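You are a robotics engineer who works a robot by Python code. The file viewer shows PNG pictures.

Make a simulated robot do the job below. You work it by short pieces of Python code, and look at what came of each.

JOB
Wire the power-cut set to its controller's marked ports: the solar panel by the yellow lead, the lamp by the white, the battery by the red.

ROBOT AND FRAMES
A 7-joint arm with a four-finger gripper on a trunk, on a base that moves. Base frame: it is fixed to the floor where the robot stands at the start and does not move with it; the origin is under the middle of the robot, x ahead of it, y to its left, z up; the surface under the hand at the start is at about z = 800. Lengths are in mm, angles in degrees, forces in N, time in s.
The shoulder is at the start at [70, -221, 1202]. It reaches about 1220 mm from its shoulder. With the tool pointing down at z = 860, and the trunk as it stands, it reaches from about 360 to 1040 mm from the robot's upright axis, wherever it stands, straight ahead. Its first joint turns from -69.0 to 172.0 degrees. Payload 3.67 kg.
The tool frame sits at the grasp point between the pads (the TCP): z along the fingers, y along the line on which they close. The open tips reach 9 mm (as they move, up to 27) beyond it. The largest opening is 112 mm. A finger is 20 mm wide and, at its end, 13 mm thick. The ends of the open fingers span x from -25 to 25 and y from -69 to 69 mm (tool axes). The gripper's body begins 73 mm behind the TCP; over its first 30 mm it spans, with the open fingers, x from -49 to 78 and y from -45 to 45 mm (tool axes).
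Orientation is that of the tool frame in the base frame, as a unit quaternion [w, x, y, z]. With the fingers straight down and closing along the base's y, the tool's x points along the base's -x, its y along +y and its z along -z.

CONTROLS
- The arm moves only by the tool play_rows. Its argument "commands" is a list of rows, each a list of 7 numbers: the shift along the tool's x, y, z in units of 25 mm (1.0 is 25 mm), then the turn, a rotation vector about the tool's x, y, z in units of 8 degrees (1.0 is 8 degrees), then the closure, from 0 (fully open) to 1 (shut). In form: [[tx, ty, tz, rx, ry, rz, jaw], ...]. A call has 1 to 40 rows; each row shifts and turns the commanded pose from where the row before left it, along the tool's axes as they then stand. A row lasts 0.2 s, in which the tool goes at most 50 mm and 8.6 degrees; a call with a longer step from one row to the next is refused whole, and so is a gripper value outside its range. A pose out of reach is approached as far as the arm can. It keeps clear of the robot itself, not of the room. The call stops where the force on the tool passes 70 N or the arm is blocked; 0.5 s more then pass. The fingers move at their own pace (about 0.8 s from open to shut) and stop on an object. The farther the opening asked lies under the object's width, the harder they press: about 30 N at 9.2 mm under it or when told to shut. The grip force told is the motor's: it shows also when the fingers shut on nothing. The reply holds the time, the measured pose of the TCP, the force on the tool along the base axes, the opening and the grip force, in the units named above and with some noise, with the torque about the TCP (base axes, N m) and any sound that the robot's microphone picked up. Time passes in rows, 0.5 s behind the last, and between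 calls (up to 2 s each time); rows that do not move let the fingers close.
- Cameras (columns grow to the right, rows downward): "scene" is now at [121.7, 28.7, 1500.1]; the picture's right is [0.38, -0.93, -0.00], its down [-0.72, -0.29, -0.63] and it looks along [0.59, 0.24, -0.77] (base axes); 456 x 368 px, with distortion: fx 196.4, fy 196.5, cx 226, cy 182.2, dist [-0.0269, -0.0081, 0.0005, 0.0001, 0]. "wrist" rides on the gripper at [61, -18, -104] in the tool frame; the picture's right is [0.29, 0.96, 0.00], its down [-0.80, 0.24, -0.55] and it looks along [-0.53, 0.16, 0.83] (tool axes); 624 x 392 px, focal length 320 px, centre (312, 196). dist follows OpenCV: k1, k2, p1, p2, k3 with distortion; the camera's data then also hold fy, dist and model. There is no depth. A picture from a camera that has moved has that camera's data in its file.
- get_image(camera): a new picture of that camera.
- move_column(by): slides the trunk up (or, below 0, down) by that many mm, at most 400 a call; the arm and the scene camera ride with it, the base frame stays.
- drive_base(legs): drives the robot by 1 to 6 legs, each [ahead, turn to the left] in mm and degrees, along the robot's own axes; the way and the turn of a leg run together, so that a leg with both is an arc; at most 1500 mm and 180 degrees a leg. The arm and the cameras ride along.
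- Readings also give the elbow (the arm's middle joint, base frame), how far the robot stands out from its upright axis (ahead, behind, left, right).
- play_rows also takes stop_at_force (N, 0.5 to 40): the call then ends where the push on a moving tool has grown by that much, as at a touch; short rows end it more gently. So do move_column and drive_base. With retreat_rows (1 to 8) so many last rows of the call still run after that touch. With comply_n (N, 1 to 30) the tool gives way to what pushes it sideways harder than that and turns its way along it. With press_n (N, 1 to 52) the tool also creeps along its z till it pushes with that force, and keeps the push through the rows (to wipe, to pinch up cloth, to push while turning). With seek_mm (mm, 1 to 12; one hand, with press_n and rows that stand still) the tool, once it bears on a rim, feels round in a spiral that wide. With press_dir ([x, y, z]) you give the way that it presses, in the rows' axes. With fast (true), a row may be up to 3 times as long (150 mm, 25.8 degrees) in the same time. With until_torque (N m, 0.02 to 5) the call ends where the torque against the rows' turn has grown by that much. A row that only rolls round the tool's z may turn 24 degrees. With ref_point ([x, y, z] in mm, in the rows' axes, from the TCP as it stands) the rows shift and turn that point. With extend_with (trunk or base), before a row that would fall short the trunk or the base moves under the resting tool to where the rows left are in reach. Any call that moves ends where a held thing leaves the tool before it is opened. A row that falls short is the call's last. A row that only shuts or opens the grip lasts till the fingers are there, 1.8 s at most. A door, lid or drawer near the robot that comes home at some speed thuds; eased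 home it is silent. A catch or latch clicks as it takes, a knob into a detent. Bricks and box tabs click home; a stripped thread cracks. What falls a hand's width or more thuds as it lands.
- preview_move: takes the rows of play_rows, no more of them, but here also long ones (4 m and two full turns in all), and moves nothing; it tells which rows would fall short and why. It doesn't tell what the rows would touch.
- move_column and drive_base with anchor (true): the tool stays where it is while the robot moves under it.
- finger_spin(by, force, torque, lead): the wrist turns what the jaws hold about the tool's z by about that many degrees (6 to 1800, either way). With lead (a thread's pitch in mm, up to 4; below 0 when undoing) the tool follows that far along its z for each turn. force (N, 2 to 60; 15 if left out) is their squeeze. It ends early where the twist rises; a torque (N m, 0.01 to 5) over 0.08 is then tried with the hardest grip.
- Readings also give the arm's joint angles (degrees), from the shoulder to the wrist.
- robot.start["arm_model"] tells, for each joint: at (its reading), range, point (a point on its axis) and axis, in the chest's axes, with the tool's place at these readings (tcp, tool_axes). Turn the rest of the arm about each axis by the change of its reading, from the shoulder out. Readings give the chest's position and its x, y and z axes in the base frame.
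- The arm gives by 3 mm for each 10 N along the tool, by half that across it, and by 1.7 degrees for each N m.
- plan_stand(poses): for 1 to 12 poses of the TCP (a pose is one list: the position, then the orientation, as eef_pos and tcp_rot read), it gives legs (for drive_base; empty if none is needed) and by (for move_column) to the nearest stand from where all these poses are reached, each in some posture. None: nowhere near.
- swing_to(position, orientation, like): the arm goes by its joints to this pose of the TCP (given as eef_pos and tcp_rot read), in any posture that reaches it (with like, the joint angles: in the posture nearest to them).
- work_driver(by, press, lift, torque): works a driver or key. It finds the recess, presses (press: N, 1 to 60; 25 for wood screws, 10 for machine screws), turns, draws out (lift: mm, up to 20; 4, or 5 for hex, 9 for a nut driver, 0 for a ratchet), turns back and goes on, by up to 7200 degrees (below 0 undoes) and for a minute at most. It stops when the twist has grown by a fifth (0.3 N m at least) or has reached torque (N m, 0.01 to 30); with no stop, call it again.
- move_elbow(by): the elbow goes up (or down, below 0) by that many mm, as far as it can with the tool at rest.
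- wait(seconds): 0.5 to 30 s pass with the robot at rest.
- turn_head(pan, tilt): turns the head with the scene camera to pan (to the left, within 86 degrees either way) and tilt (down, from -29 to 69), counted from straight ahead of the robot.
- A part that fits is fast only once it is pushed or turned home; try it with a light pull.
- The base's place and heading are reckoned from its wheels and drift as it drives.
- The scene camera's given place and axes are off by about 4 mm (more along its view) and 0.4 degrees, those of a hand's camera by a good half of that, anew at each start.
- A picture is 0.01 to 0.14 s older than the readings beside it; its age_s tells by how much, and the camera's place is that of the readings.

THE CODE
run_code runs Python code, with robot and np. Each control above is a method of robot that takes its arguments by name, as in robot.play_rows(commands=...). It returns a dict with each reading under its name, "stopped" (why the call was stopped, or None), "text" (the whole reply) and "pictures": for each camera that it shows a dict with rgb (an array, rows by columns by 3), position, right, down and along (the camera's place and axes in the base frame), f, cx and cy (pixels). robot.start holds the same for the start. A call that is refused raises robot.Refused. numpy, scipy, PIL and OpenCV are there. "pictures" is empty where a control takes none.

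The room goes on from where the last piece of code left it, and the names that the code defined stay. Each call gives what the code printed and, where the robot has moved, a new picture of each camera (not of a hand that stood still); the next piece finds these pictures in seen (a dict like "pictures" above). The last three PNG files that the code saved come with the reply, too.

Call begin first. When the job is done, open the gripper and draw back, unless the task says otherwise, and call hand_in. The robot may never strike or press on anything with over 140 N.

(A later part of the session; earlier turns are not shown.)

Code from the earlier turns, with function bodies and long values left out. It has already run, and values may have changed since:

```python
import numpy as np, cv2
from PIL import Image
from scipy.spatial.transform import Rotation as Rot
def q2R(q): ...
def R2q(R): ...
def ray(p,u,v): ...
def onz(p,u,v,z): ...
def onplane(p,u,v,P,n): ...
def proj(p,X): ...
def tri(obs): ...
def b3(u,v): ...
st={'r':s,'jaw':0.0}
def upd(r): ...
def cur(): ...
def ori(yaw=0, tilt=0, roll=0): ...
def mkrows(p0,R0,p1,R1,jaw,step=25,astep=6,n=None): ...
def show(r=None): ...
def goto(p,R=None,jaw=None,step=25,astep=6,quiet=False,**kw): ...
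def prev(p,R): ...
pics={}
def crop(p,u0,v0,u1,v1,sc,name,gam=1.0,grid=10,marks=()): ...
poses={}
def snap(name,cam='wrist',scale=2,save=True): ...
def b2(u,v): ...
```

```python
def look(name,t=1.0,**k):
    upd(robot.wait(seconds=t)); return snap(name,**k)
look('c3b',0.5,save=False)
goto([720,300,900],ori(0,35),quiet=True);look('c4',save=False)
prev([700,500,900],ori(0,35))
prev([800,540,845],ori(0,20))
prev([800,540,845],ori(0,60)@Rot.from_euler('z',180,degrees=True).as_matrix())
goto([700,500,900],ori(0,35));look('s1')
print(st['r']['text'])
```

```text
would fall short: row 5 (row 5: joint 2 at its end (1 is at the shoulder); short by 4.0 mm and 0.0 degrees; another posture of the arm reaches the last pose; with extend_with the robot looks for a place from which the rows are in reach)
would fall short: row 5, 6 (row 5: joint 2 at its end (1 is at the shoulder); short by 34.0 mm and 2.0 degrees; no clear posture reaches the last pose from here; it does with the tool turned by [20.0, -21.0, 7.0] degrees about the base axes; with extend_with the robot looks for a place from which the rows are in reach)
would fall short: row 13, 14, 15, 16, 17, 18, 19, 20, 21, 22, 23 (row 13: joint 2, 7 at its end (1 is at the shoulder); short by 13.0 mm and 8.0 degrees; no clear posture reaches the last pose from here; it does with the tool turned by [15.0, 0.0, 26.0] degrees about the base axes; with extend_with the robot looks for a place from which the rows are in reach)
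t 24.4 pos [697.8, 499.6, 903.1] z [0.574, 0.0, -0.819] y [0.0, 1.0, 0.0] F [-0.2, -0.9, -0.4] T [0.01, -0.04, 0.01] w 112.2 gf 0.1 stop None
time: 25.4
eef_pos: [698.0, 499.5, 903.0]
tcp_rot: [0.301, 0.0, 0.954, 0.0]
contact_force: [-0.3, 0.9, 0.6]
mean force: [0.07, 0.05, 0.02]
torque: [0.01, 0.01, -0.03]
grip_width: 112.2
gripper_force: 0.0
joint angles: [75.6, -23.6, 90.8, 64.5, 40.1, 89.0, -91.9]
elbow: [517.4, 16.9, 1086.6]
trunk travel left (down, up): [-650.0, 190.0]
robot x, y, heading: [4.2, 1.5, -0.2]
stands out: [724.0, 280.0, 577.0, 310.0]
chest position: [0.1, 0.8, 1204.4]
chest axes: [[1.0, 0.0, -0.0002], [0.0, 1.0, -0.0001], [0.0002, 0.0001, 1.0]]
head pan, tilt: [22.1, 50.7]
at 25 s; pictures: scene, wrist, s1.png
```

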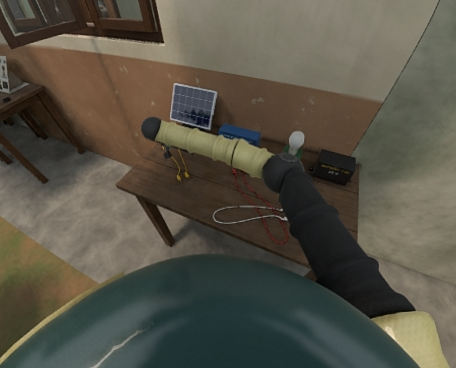

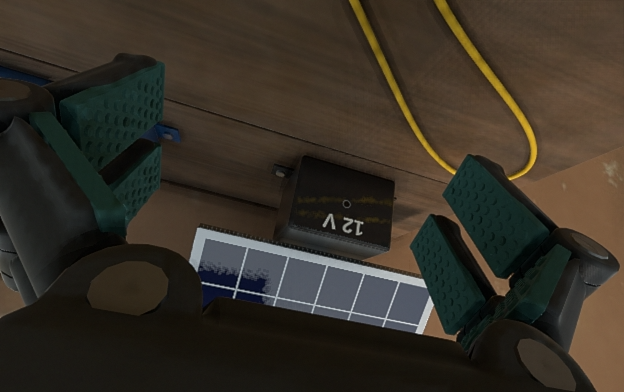

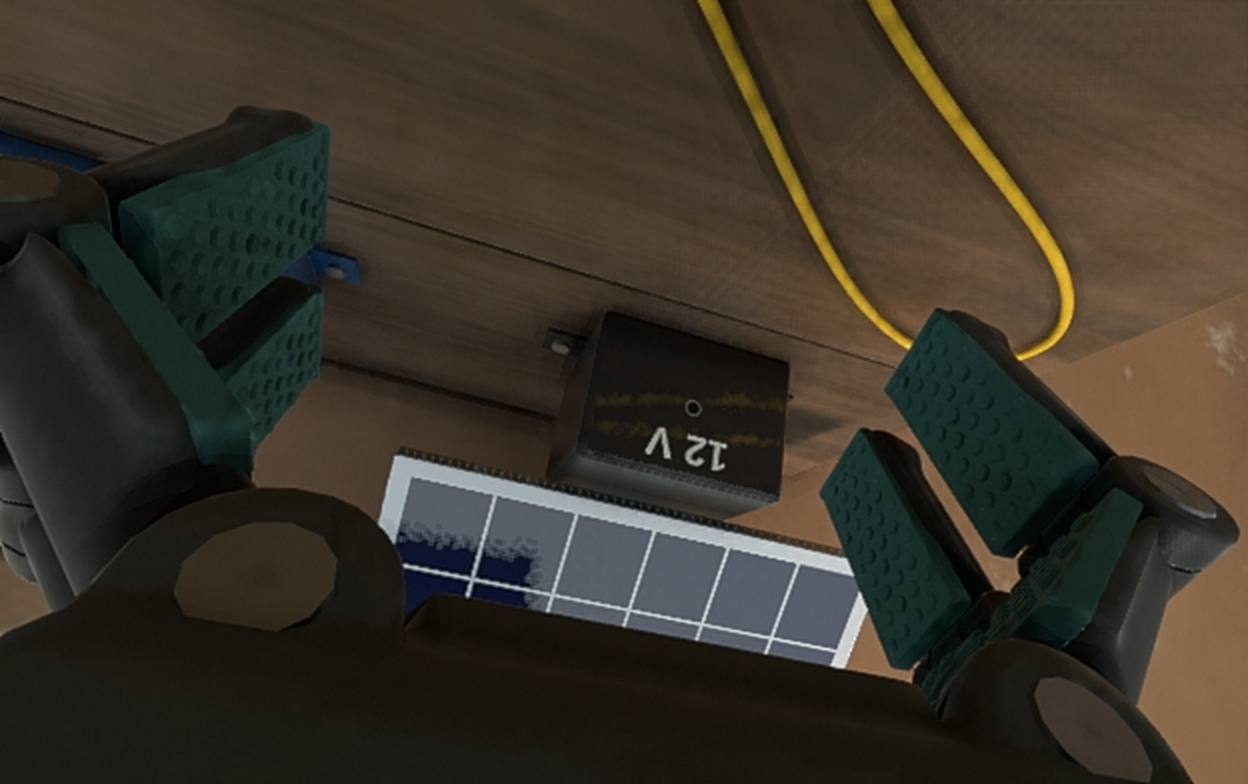

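```python
goto([700,420,900],ori(20,35));look('s2')
goto([620,400,900],ori(0,-10));look('y1')
print(st['r']['joint angles'],st['r']['elbow'])
```

```text
t 26.7 pos [699.8, 421.3, 898.7] z [0.535, 0.191, -0.823] y [-0.342, 0.94, -0.003] F [-0.1, 0.4, -0.2] T [0.03, -0.01, -0.03] w 112.2 gf 0.1 stop None
t 30.0 pos [621.0, 399.4, 899.9] z [-0.167, 0.002, -0.986] y [-0.002, 1.0, 0.002] F [0.3, -0.2, 0.4] T [0.0, -0.05, -0.05] w 112.2 gf 0.1 stop None
[74.3, -13.1, 99.1, 70.3, 81.1, 97.6, -97.7] [554.0, -65.0, 1074.5]
at 31 s; pictures: scene, wrist, s2.png, y1.png
```

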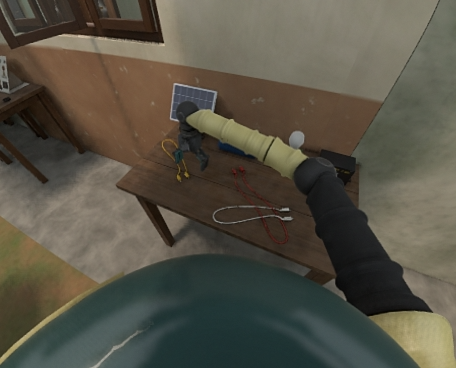

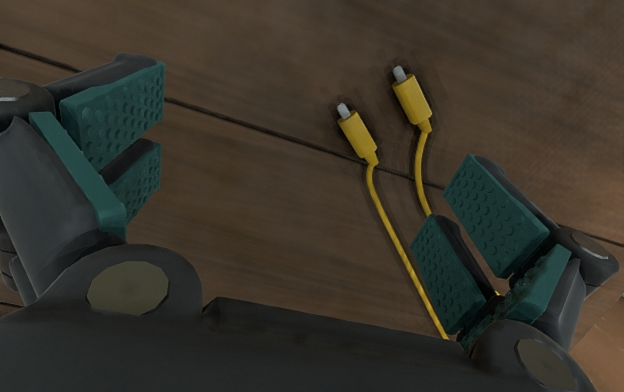

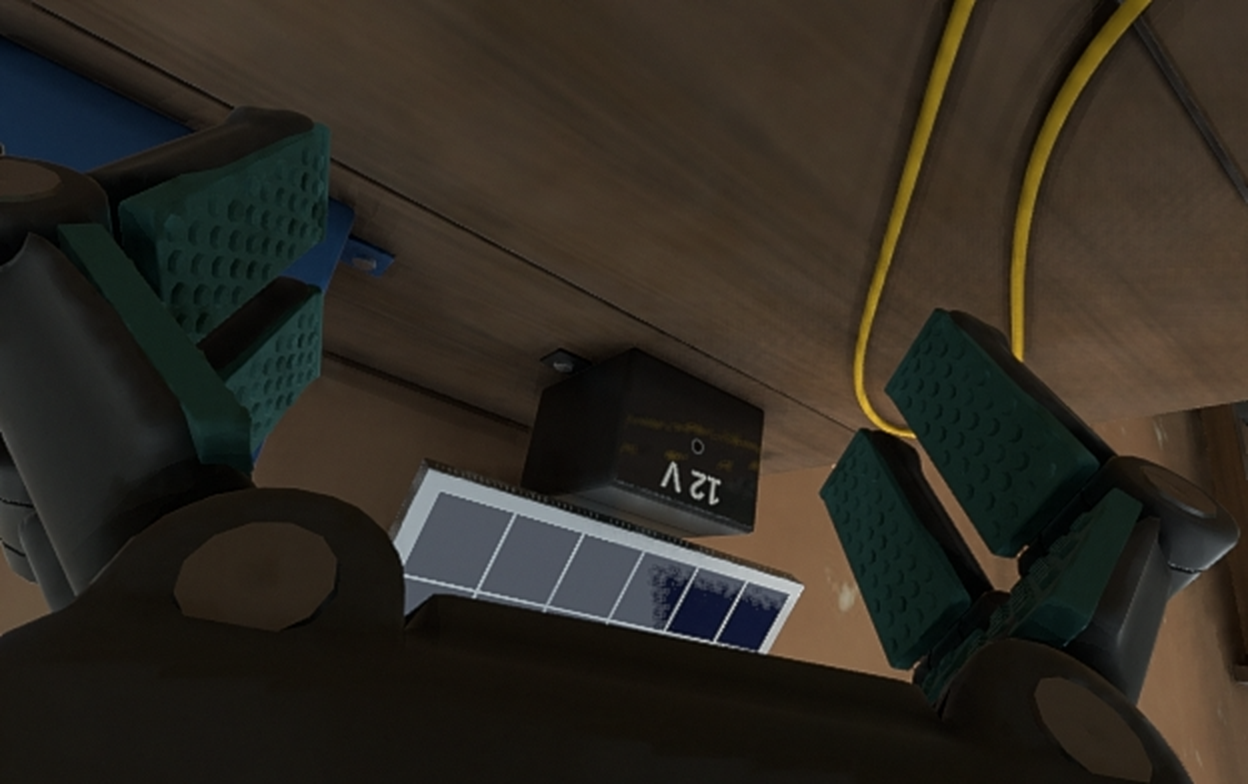

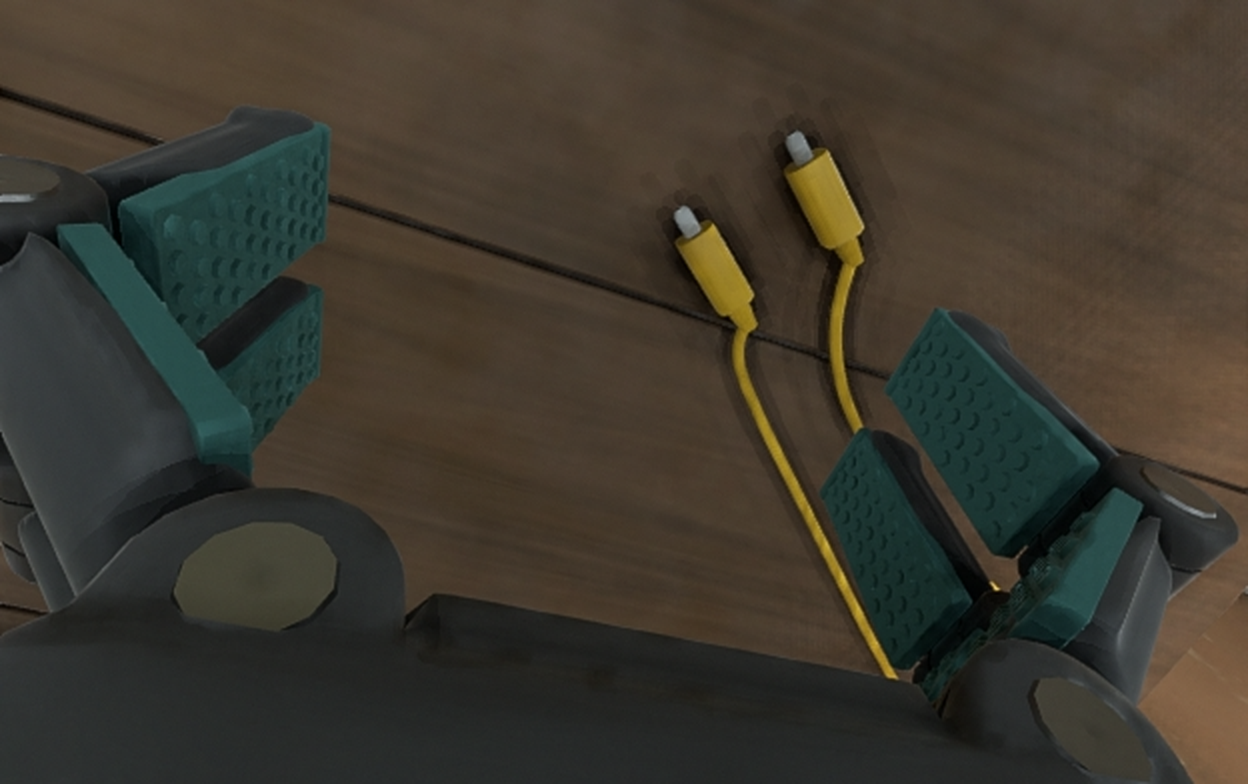

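```python
print('sport',tri([(pics['s1'],*b2(693,407)),(pics['s2'],*b2(698,446))]))
print('panel corner',tri([(pics['s1'],*b2(395,456)),(pics['s2'],*b2(420,467))]))
print('base top',tri([(pics['s1'],*b2(779,499)),(pics['s2'],*b2(754,531))]))
print('base bot',tri([(pics['s1'],*b2(790,361)),(pics['s2'],*b2(764,410))]),tri([(pics['s1'],*b2(607,311)),(pics['s2'],*b2(638,348))]))
goto([575,455,860],ori(0,0));look('y2',save=False)
crop('y1',310,50,450,190,7,'y1c')
goto([575,455,900],ori(0,0),jaw=0.85);robot.play_rows(commands=[[0,0,0,0,0,0,0.85]]);look('cl');show()
Image.fromarray(pics['y2']['rgb']).resize((1248,784),Image.LANCZOS).save('y2.png')
```

```text
sport (array([860.95, 562.85, 838.05]), [array([-0.1 ,  0.39]), array([ 0.16, -0.35])])
panel corner (array([894.16, 434.16, 884.19]), [array([-0.05,  0.01]), array([ 0.04, -0.04])])
base top (array([865.89, 612.53, 871.  ]), [array([-0.05,  0.32]), array([ 0.11, -0.25])])
base bot (array([867.02, 613.16, 797.41]), [array([-0.2 ,  0.74]), array([ 0.3 , -0.62])]) (array([855.66, 512.79, 802.69]), [array([-0.03, -0.01]), array([ 0.03, -0.02])])
t 32.2 pos [572.6, 455.2, 858.8] z [-0.008, 0.0, -1.0] y [0.002, 1.0, -0.0] F [-0.3, -0.1, -0.7] T [0.02, 0.01, 0.03] w 112.2 gf 0.0 stop None
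t 34.1 pos [576.5, 456.6, 900.3] z [0.004, -0.002, -1.0] y [0.0, 1.0, -0.002] F [-0.4, 0.7, -0.6] T [0.03, -0.05, 0.01] w 16.5 gf 0.0 stop None
t 35.5 pos [576.6, 456.3, 900.5] z [0.004, -0.002, -1.0] y [0.0, 1.0, -0.002] F [-0.1, -0.9, -0.1] T [-0.03, -0.01, 0.0] w 16.5 gf 0.1 stop None
at 36 s; pictures: scene, wrist, y1c.png, cl.png, y2.png
```

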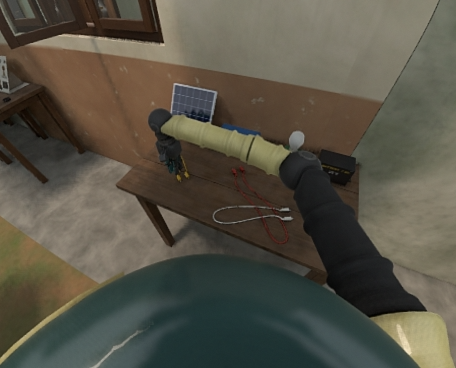

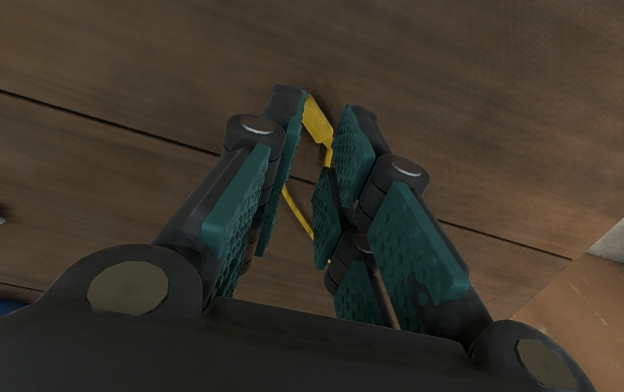

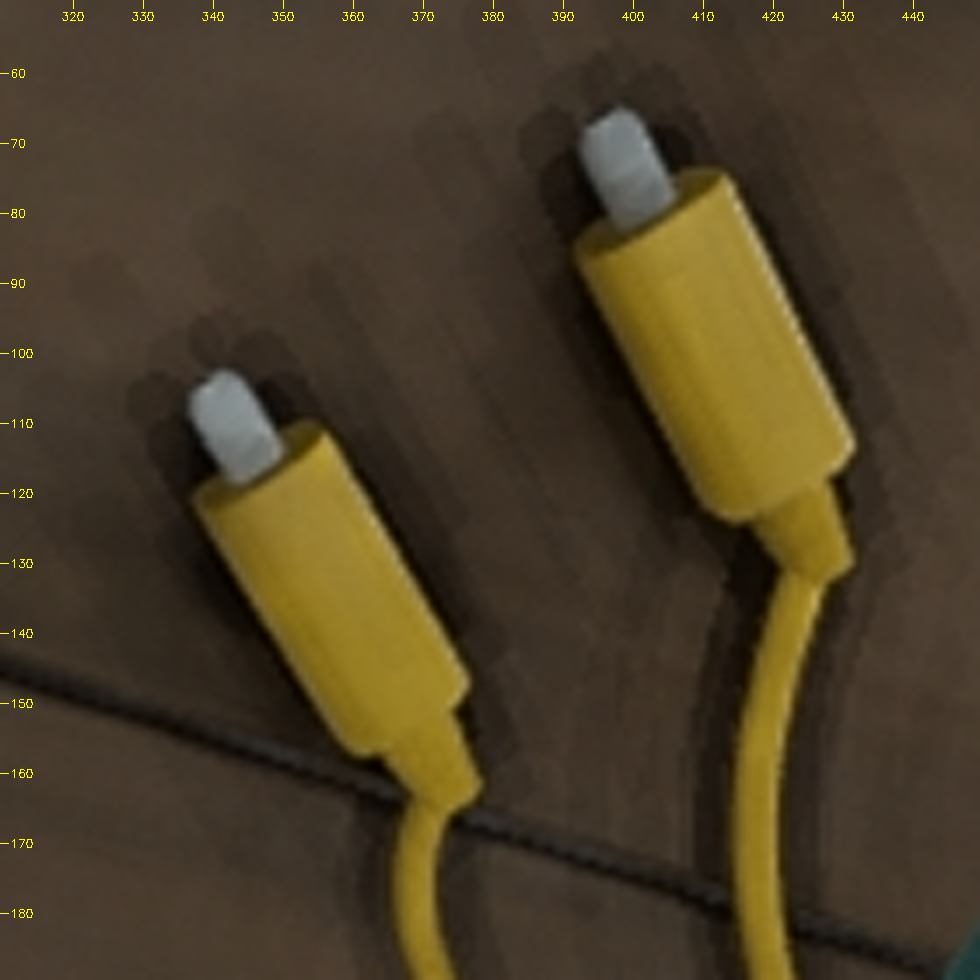

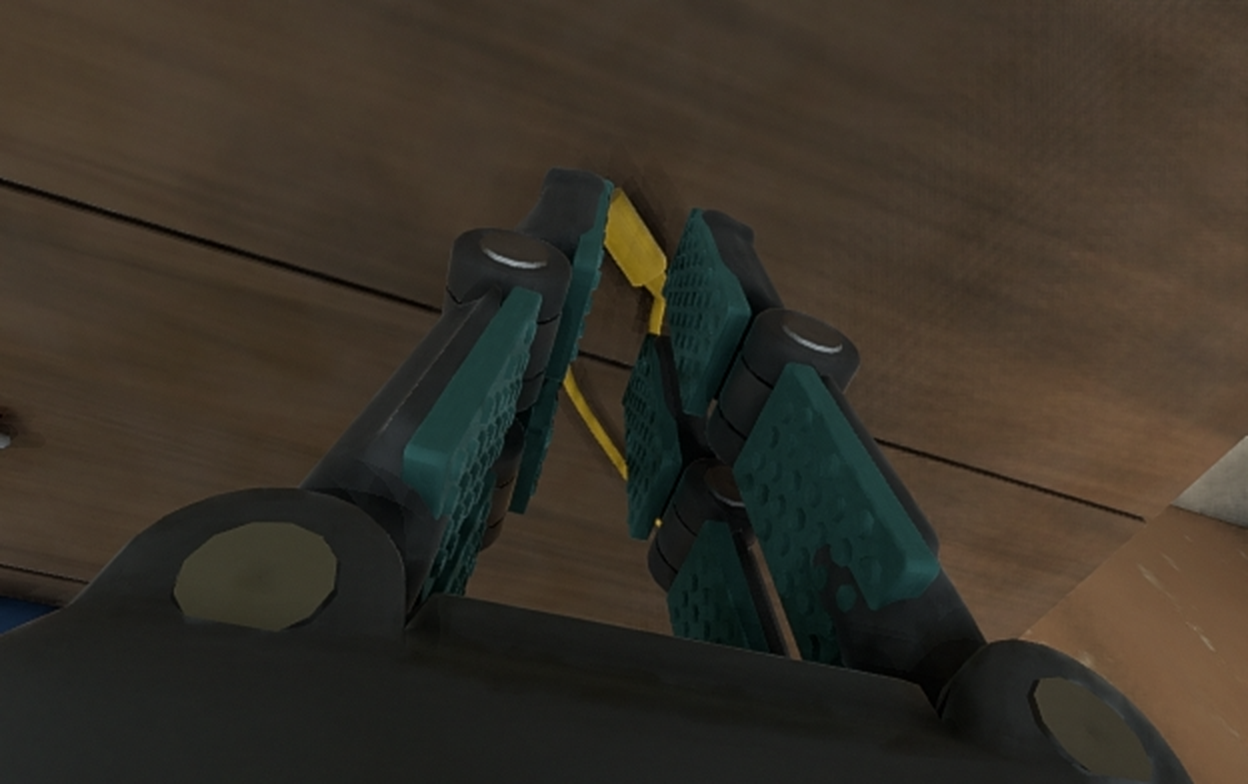

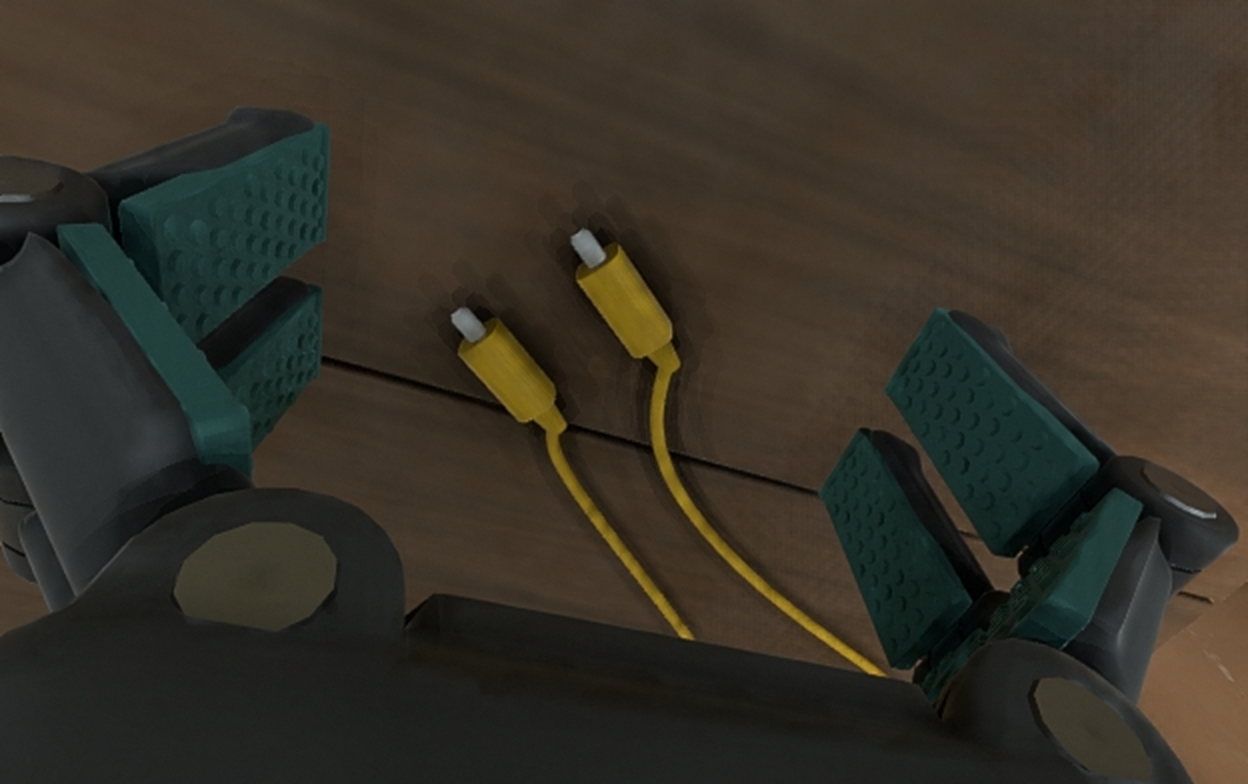

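```python
crop('y2',215,100,355,230,8,'y2c',gam=0.8)
crop('cl',240,70,400,290,5,'clc',gam=0.7)
for n,a,b in [('tipA',(395.5,66.5),(289,116.5)),('tipB',(339,104.5),(229.5,156)),('rearA',(427.5,131.5),(335,184)),('rearB',(374.5,164.5),(278,216))]:
    print(n,tri([(pics['y1'],*a),(pics['y2'],*b)]))
```

```text
tipA (array([569.77, 442.35, 808.76]), [array([-0.57, -0.77]), array([0.75, 0.91])])
tipB (array([600.19, 417.12, 808.02]), [array([-0.44, -0.57]), array([0.57, 0.64])])
rearA (array([599.94, 477.04, 809.76]), [array([-0.96, -0.91]), array([1.05, 1.15])])
rearB (array([629.87, 451.39, 811.08]), [array([-0.87, -0.9 ]), array([0.95, 1.07])])
at 36 s; pictures: y2c.png, clc.png
```

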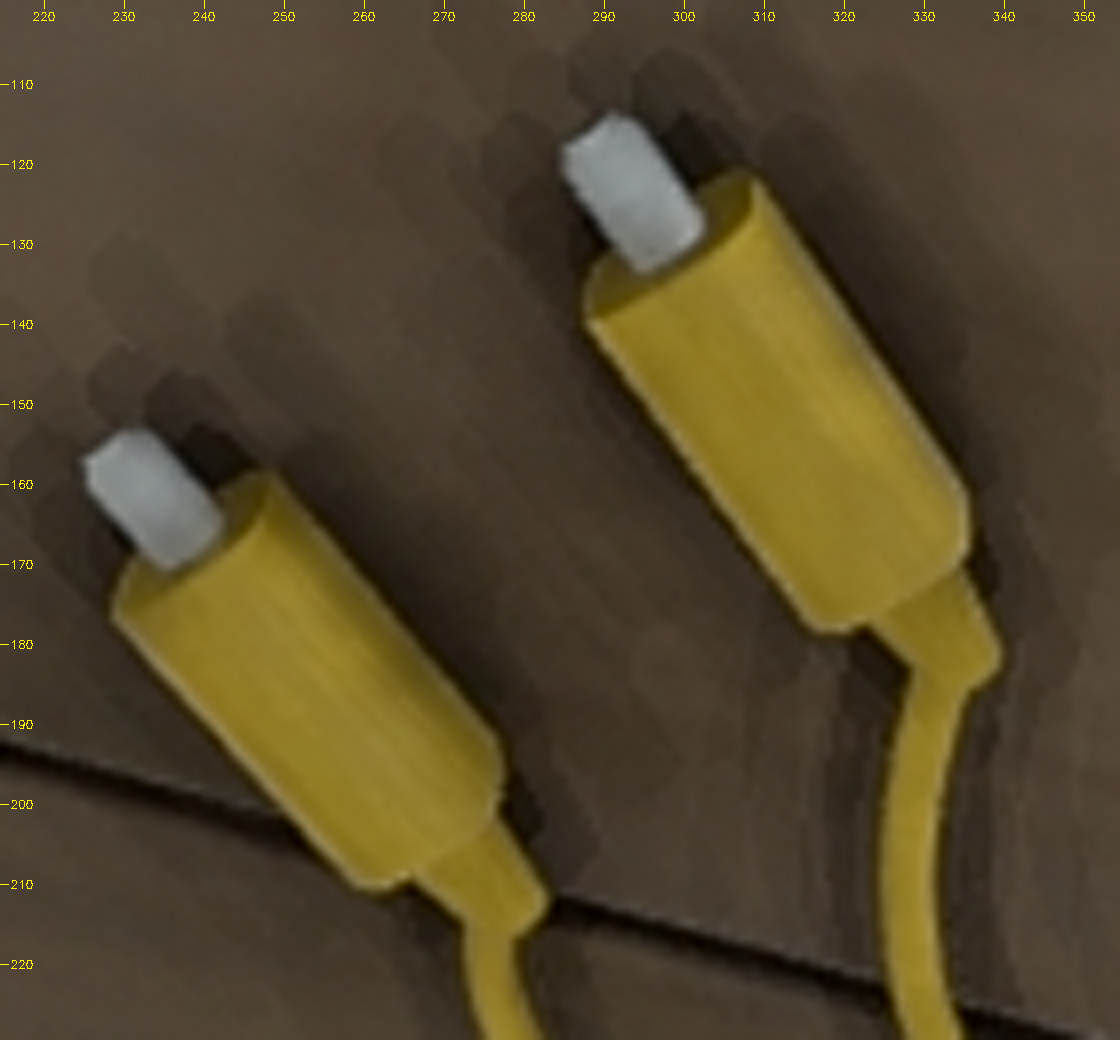

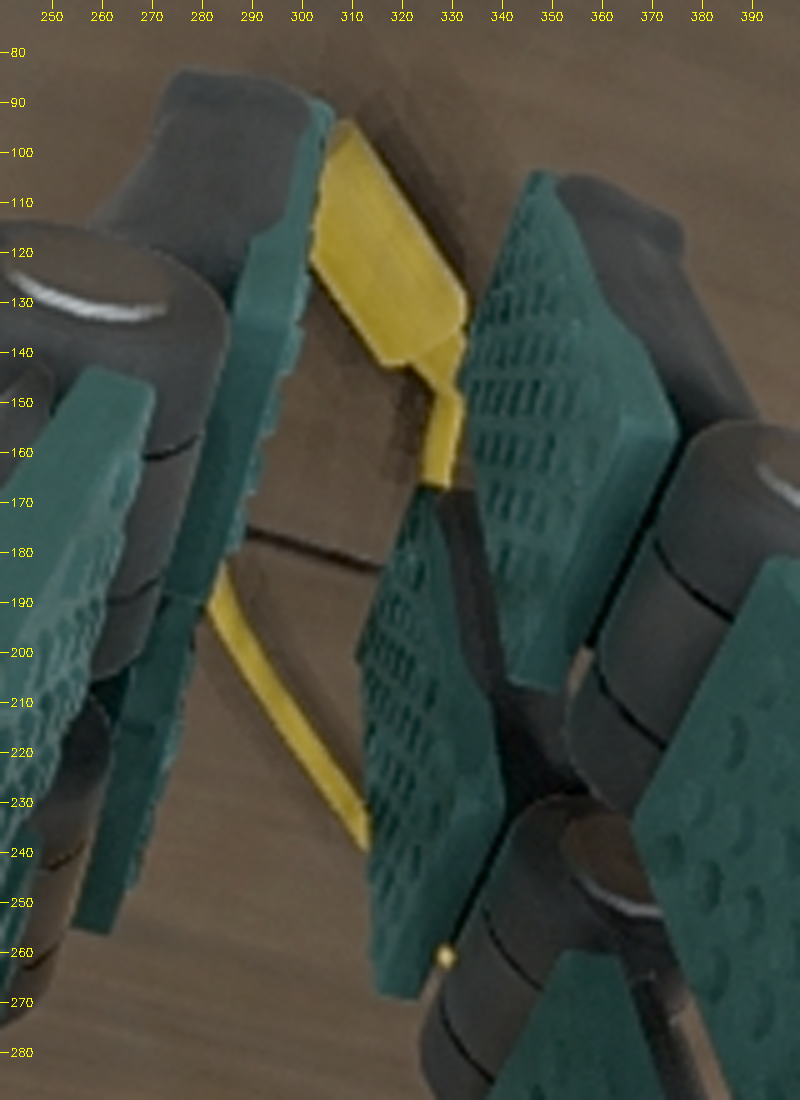

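```python
# nominal camera in the tool frame
def camtool(names):
    Ps=[];Rs=[]
    for nm in names:
        p=pics[nm];P,R=poses[nm]
        Ps.append(R.T@(p['position']-P));Rs.append(R.T@np.array([p['right'],p['down'],p['along']]).T)
    return np.array(Ps),Rot.from_matrix(np.array(Rs)).mean().as_matrix()
Ps,RC=camtool(['c3b','c4','s1','s2','y1','y2','cl']);print(Ps,RC.round(4).tolist())
CT=dict(position=np.array([61,-18,-104.]),right=RC[:,0],down=RC[:,1],along=RC[:,2],f=320.,cx=312.,cy=196.)
for uv in [(346,104),(333,150),(324,167),(311,201)]: print(uv,onplane(CT,*uv,[0,8.25,0],np.array([0,1.,0])))
for x in (25,5,-5,-25): print(x,proj(CT,[x,8.25,27]),proj(CT,[x,-8.25,27]),' open',proj(CT,[x,56,9]),proj(CT,[x,-56,9]))
def P7(p,R): return [*map(float,p),*R2q(R)]
L=[P7([590,465,828],ori(-131)),P7([620,440,828],ori(-131)),P7([840,560,861],ori(6)),P7([840,560,940],ori(6)),P7([822,335,861],ori(3)),P7([840,560,861],ori(6,10))]
print(robot.plan_stand(poses=L)['text'])
L2=[P7([560,-40,828],ori(-75)),P7([815,2,861],ori(0)),P7([820,271,861],ori(0)),P7([805,-192,861],ori(0))]
print(robot.plan_stand(poses=L+L2)['text'])
print('ctrl top',onplane(pics['c1'],*b2(800,625),[848,335,0],np.array([1.,0,0])),onplane(pics['c3'],*b2(600,607),[845,270,0],np.array([1.,0,0])))
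print('bat top',onplane(pics['b2'],*b2(342,466),[829,0,0],np.array([1.,0,0])))
```

```text
[[  61.13  -18.41 -104.3 ]
 [  60.29  -17.22 -104.6 ]
 [  61.51  -18.4  -102.33]
 [  60.53  -18.23 -102.86]
 [  60.27  -16.48 -103.11]
 [  59.1   -18.72 -104.13]
 [  60.89  -18.41 -103.61]] [[0.2883, -0.7973, -0.5303], [0.9575, 0.2398, 0.16], [-0.0004, -0.5539, 0.8326]]
(346, 104) [24.17  8.25 31.08]
(333, 150) [ 5.7   8.25 23.15]
(324, 167) [-6.41  8.25 29.08]
(311, 201) [-27.79   8.25  30.58]
25 [347.56 105.2 ] [309.31  93.59]  open [466.71 154.7 ] [172.15  67.53]
5 [332.02 147.63] [296.37 137.69]  open [441.01 195.55] [169.07 122.46]
-5 [325.08 166.57] [290.6  157.34]  open [429.61 213.68] [167.73 146.37]
-25 [312.6  200.65] [280.25 192.62]  open [409.2  246.12] [165.38 188.5 ]
legs: [[0.0, 45.0], [318.2, 0.0], [0.0, -45.0]]
by: 0.0
legs: [[0.0, 63.4], [335.4, 0.0], [0.0, -63.4]]
by: 0.0
ctrl top [848.   366.94 918.27] [845.   246.25 920.01]
bat top [ 829.   -265.73  897.1 ]
at 36 s; pictures: scene, wrist
```

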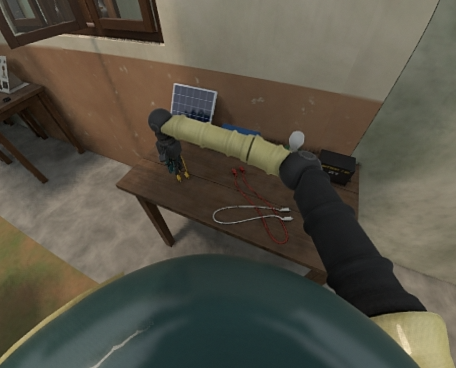

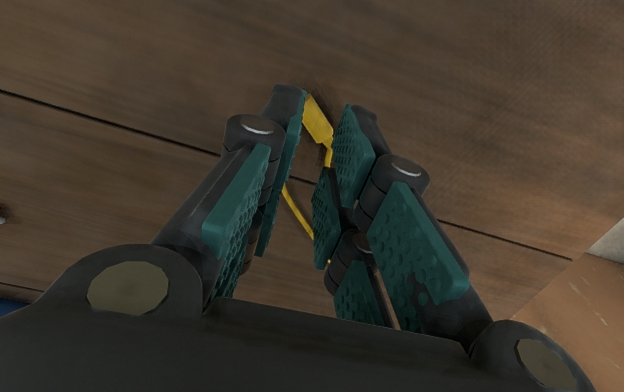

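```python
goto([575,400,1080],ori(0,0),jaw=0.7,quiet=True)
goto([480,50,1100],ori(0,0))
print(st['r']['text'])
r=upd(robot.drive_base(legs=[[0,82],[330,0],[0,-82]]));print(r['text'])
```

```text
t 41.0 pos [479.4, 48.1, 1101.3] z [-0.0, 0.002, -1.0] y [-0.002, 1.0, 0.002] F [-0.3, -0.2, -0.8] T [-0.02, 0.02, 0.01] w 33.0 gf 0.0 stop None
time: 41.0
eef_pos: [479.4, 48.1, 1101.3]
tcp_rot: [0.0, -0.001, 1.0, 0.001]
contact_force: [-0.3, -0.2, -0.8]
torque: [-0.02, 0.02, 0.01]
grip_width: 33.0
gripper_force: 0.0
joint angles: [91.4, 26.8, 100.6, 129.1, 98.0, 97.8, -77.0]
elbow: [548.4, -424.0, 1252.4]
joints allow a turn about the tool's z of: [250.0, -90.0]
trunk travel left (down, up): [-672.0, 168.0]
robot x, y, heading: [4.2, 1.5, -0.2]
stands out: [627.0, 280.0, 300.0, 503.0]
chest position: [-0.1, 0.4, 1234.4]
chest axes: [[1.0, 0.0001, -0.0004], [-0.0001, 1.0, 0.0003], [0.0004, -0.0003, 1.0]]
head pan, tilt: [22.1, 50.7]
time: 50.0
eef_pos: [524.2, 379.4, 1102.0]
tcp_rot: [-0.002, 0.006, 1.0, 0.001]
contact_force: [0.0, -0.2, -0.4]
torque: [0.0, 0.01, 0.0]
grip_width: 33.0
gripper_force: 0.0
joint angles: [91.5, 26.7, 100.4, 128.9, 98.3, 97.7, -77.1]
elbow: [586.9, -91.2, 1248.2]
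trunk travel left (down, up): [-679.0, 161.0]
robot x, y, heading: [39.8, 338.5, -0.6]
stands out: [626.0, 280.0, 300.0, 503.0]
chest position: [42.0, 337.6, 1234.2]
chest axes: [[0.9999, -0.0124, -0.0001], [0.0124, 0.9999, 0.0005], [0.0001, -0.0005, 1.0]]
head pan, tilt: [22.1, 50.7]
at 50 s; pictures: scene, wrist
```

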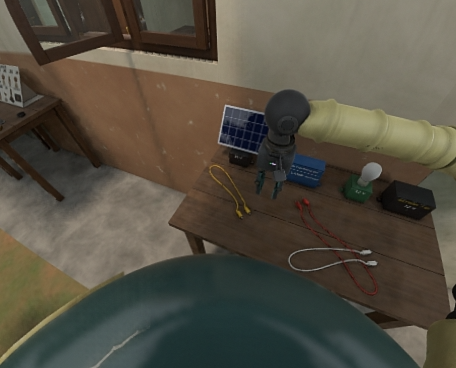

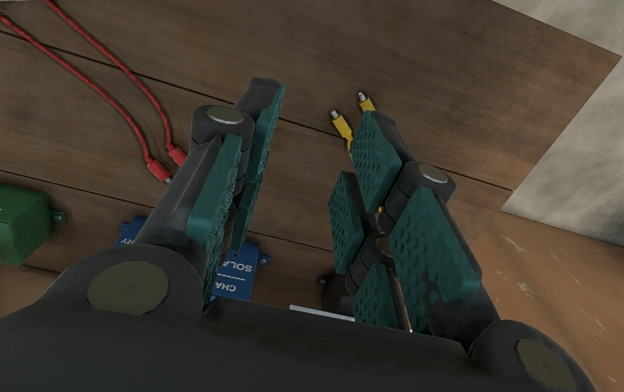

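```python
print(robot.plan_stand(poses=L+L2)['text'])
prev([840,560,861],ori(6))
from scipy.optimize import least_squares, minimize
from scipy.ndimage import map_coordinates, gaussian_filter
def ringfit(p,X,yaw=0,search=14,r0=3.6):
    n=np.array([np.cos(np.radians(yaw)),np.sin(np.radians(yaw)),0]);a=np.cross([0,0,1],n);b=np.array([0,0,1.])
    g=p['rgb'].astype(float)[:,:,0]*0.6+p['rgb'].astype(float)[:,:,1]*0.4
    c=proj(p,X);Ja=(proj(p,X+a)-proj(p,X-a))/2;Jb=(proj(p,X+b)-proj(p,X-b))/2
    th=np.linspace(0,2*np.pi,36,endpoint=False);D=np.outer(np.cos(th),Ja)+np.outer(np.sin(th),Jb)
    def smp(c,r,o=1): return map_coordinates(g,[c[1]+r*D[:,1],c[0]+r*D[:,0]],order=o,mode='nearest')
    def sc(c,r,o=1):
        v=smp(c,r,o)-np.maximum(smp(c,r*0.55,o),smp(c,r*1.45,o)); return v.mean()-0.3*v.std()
    best=max(((sc(c+[du,dv],r0),du,dv) for du in np.arange(-search,search+.1,1) for dv in np.arange(-search,search+.1,1)))
    x0=np.array([*(c+best[1:]),r0])
    o=minimize(lambda x:-sc(x[:2],x[2]),x0,method='Nelder-Mead',options=dict(initial_simplex=np.array([x0,x0+[.6,0,0],x0+[0,.6,0],x0+[0,0,.2]]),xatol=.02,fatol=.01))
    return o.x[:2],o.x[2],-o.fun
goto([740,560,900],ori(6,25),jaw=0,quiet=True);look('s3')
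X=np.array([861,563,838.]);print(proj(pics['s3'],X),ringfit(pics['s3'],X,6,25))
show();print(st['r']['joint angles'],st['r']['elbow'])
```

```text
legs: [[75.0, 0.0]]
by: 0.0
every row is in reach
[268.43 195.13] (array([284.11, 187.9 ]), np.float64(3.7280434173504107), np.float64(41.589061311610074))
t 54.2 pos [738.1, 559.1, 901.9] z [0.42, 0.045, -0.906] y [-0.103, 0.995, 0.002] F [0.6, -0.5, -0.4] T [-0.01, -0.03, 0.03] w 111.6 gf 0.1 stop None
[84.1, 7.9, 82.5, 99.9, 57.6, 81.9, -90.4] [631.7, 73.5, 1163.4]
at 54 s; pictures: scene, wrist, s3.png
```

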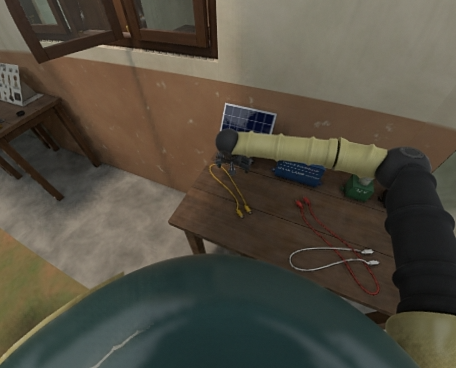

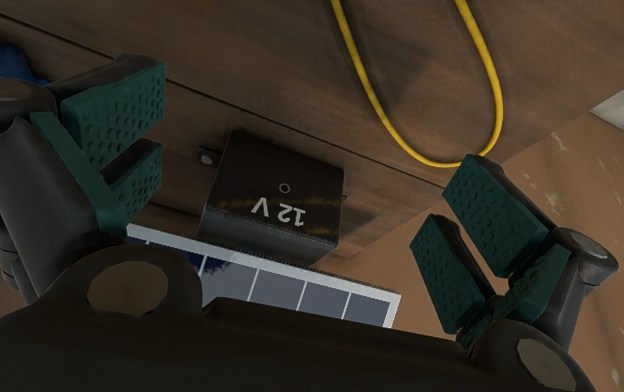

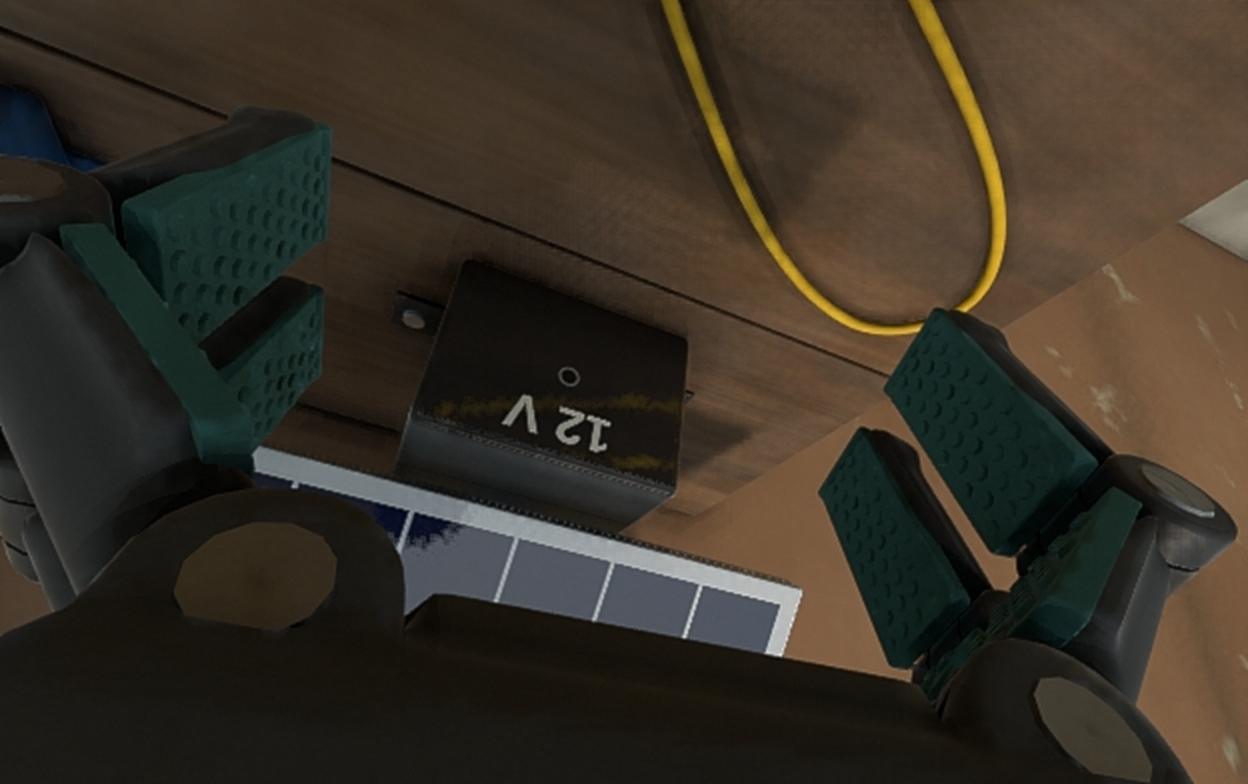

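```python
obs={'sp':[],'cs':[],'cl':[],'cb':[],'lp':[],'bp':[]}
PX={'sp':np.array([861,574,838.]),'cs':np.array([848,346,840.]),'cl':np.array([845,282,840.]),'cb':np.array([842,217,840.])}
YW={'sp':6,'cs':2.5,'cl':2.5,'cb':2.5}
def addobs(nm,keys,search=14):
    for k in keys:
        c=proj(pics[nm],PX[k])
        uv,rr,q=ringfit(pics[nm],PX[k],YW[k],search)
        print(nm,k,c,uv,round(rr,2),round(q,1))
        if q>12: obs[k].append((nm,*uv))
addobs('s3',['sp'],20)
for nm,p,R in [('s4',[790,600,880],ori(-15,15)),('s5',[790,550,870],ori(20,15)),('s6',[795,567,862],ori(6,0))]:
    goto(p,R,quiet=True);look(nm,save=(nm=='s6'));addobs(nm,['sp'],20)
goto([750,450,900],ori(3,10),quiet=True)
for nm,p,R,ks in [('c5',[770,330,890],ori(-15,20),['cs','cl']),('c6',[785,340,862],ori(3,0),['cs','cl']),('c7',[770,270,875],ori(3,25),['cs','cl','cb']),('c8',[770,230,880],ori(20,15),['cl','cb'])]:
    goto(p,R,quiet=True);look(nm,save=(nm in('c6','c8')));addobs(nm,ks,20)
for k in ['sp','cs','cl','cb']:
    print(k,tri([(pics[n],u,v) for n,u,v in obs[k]]))
```

```text
s3 sp [281.54 199.11] [284.13 187.92] 3.76 42.2
s4 sp [270.88 210.36] [262.96 191.63] 3.83 38.4
s5 sp [280.68 228.94] [288.   213.14] 3.61 42.5
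s6 sp [274.41 255.23] [284.91 267.93] 4.37 22.0
c5 cs [341.61 203.83] [343.74 190.44] 3.75 27.0
c5 cl [245.43 191.87] [241.3  178.29] 3.79 26.9
c6 cs [286.46 257.52] [293.76 237.94] 3.63 24.6
c6 cl [165.7  222.63] [169.13 234.2 ] 3.62 3.7
c7 cs [386.4  229.46] [398.27 219.52] 3.65 26.9
c7 cl [298.01 202.96] [303.58 190.29] 3.73 25.5
c7 cb [193.18 171.57] [192.6  156.24] 3.77 25.7
c8 cl [313.96 234.74] [322.97 226.23] 3.58 27.5
c8 cb [228.2  189.28] [234.01 177.86] 3.69 30.9
sp (array([850.71, 573.12, 838.1 ]), [array([0.05, 4.97]), array([5.15, 8.  ]), array([0.48, 7.56]), array([ -5.64, -25.89])])
cs (array([833.49, 345.91, 839.69]), [array([-0.09, -0.6 ]), array([ 0.7 , -0.14]), array([-0.65,  0.66])])
cl (array([833.16, 281.16, 838.63]), [array([0.6 , 0.33]), array([-1.15,  1.37]), array([ 0.87, -1.53])])
cb (array([833.35, 215.75, 836.63]), [array([0.3, 1.7]), array([ 0.06, -1.64])])
at 72 s; pictures: scene, wrist, s6.png, c6.png, c8.png
```

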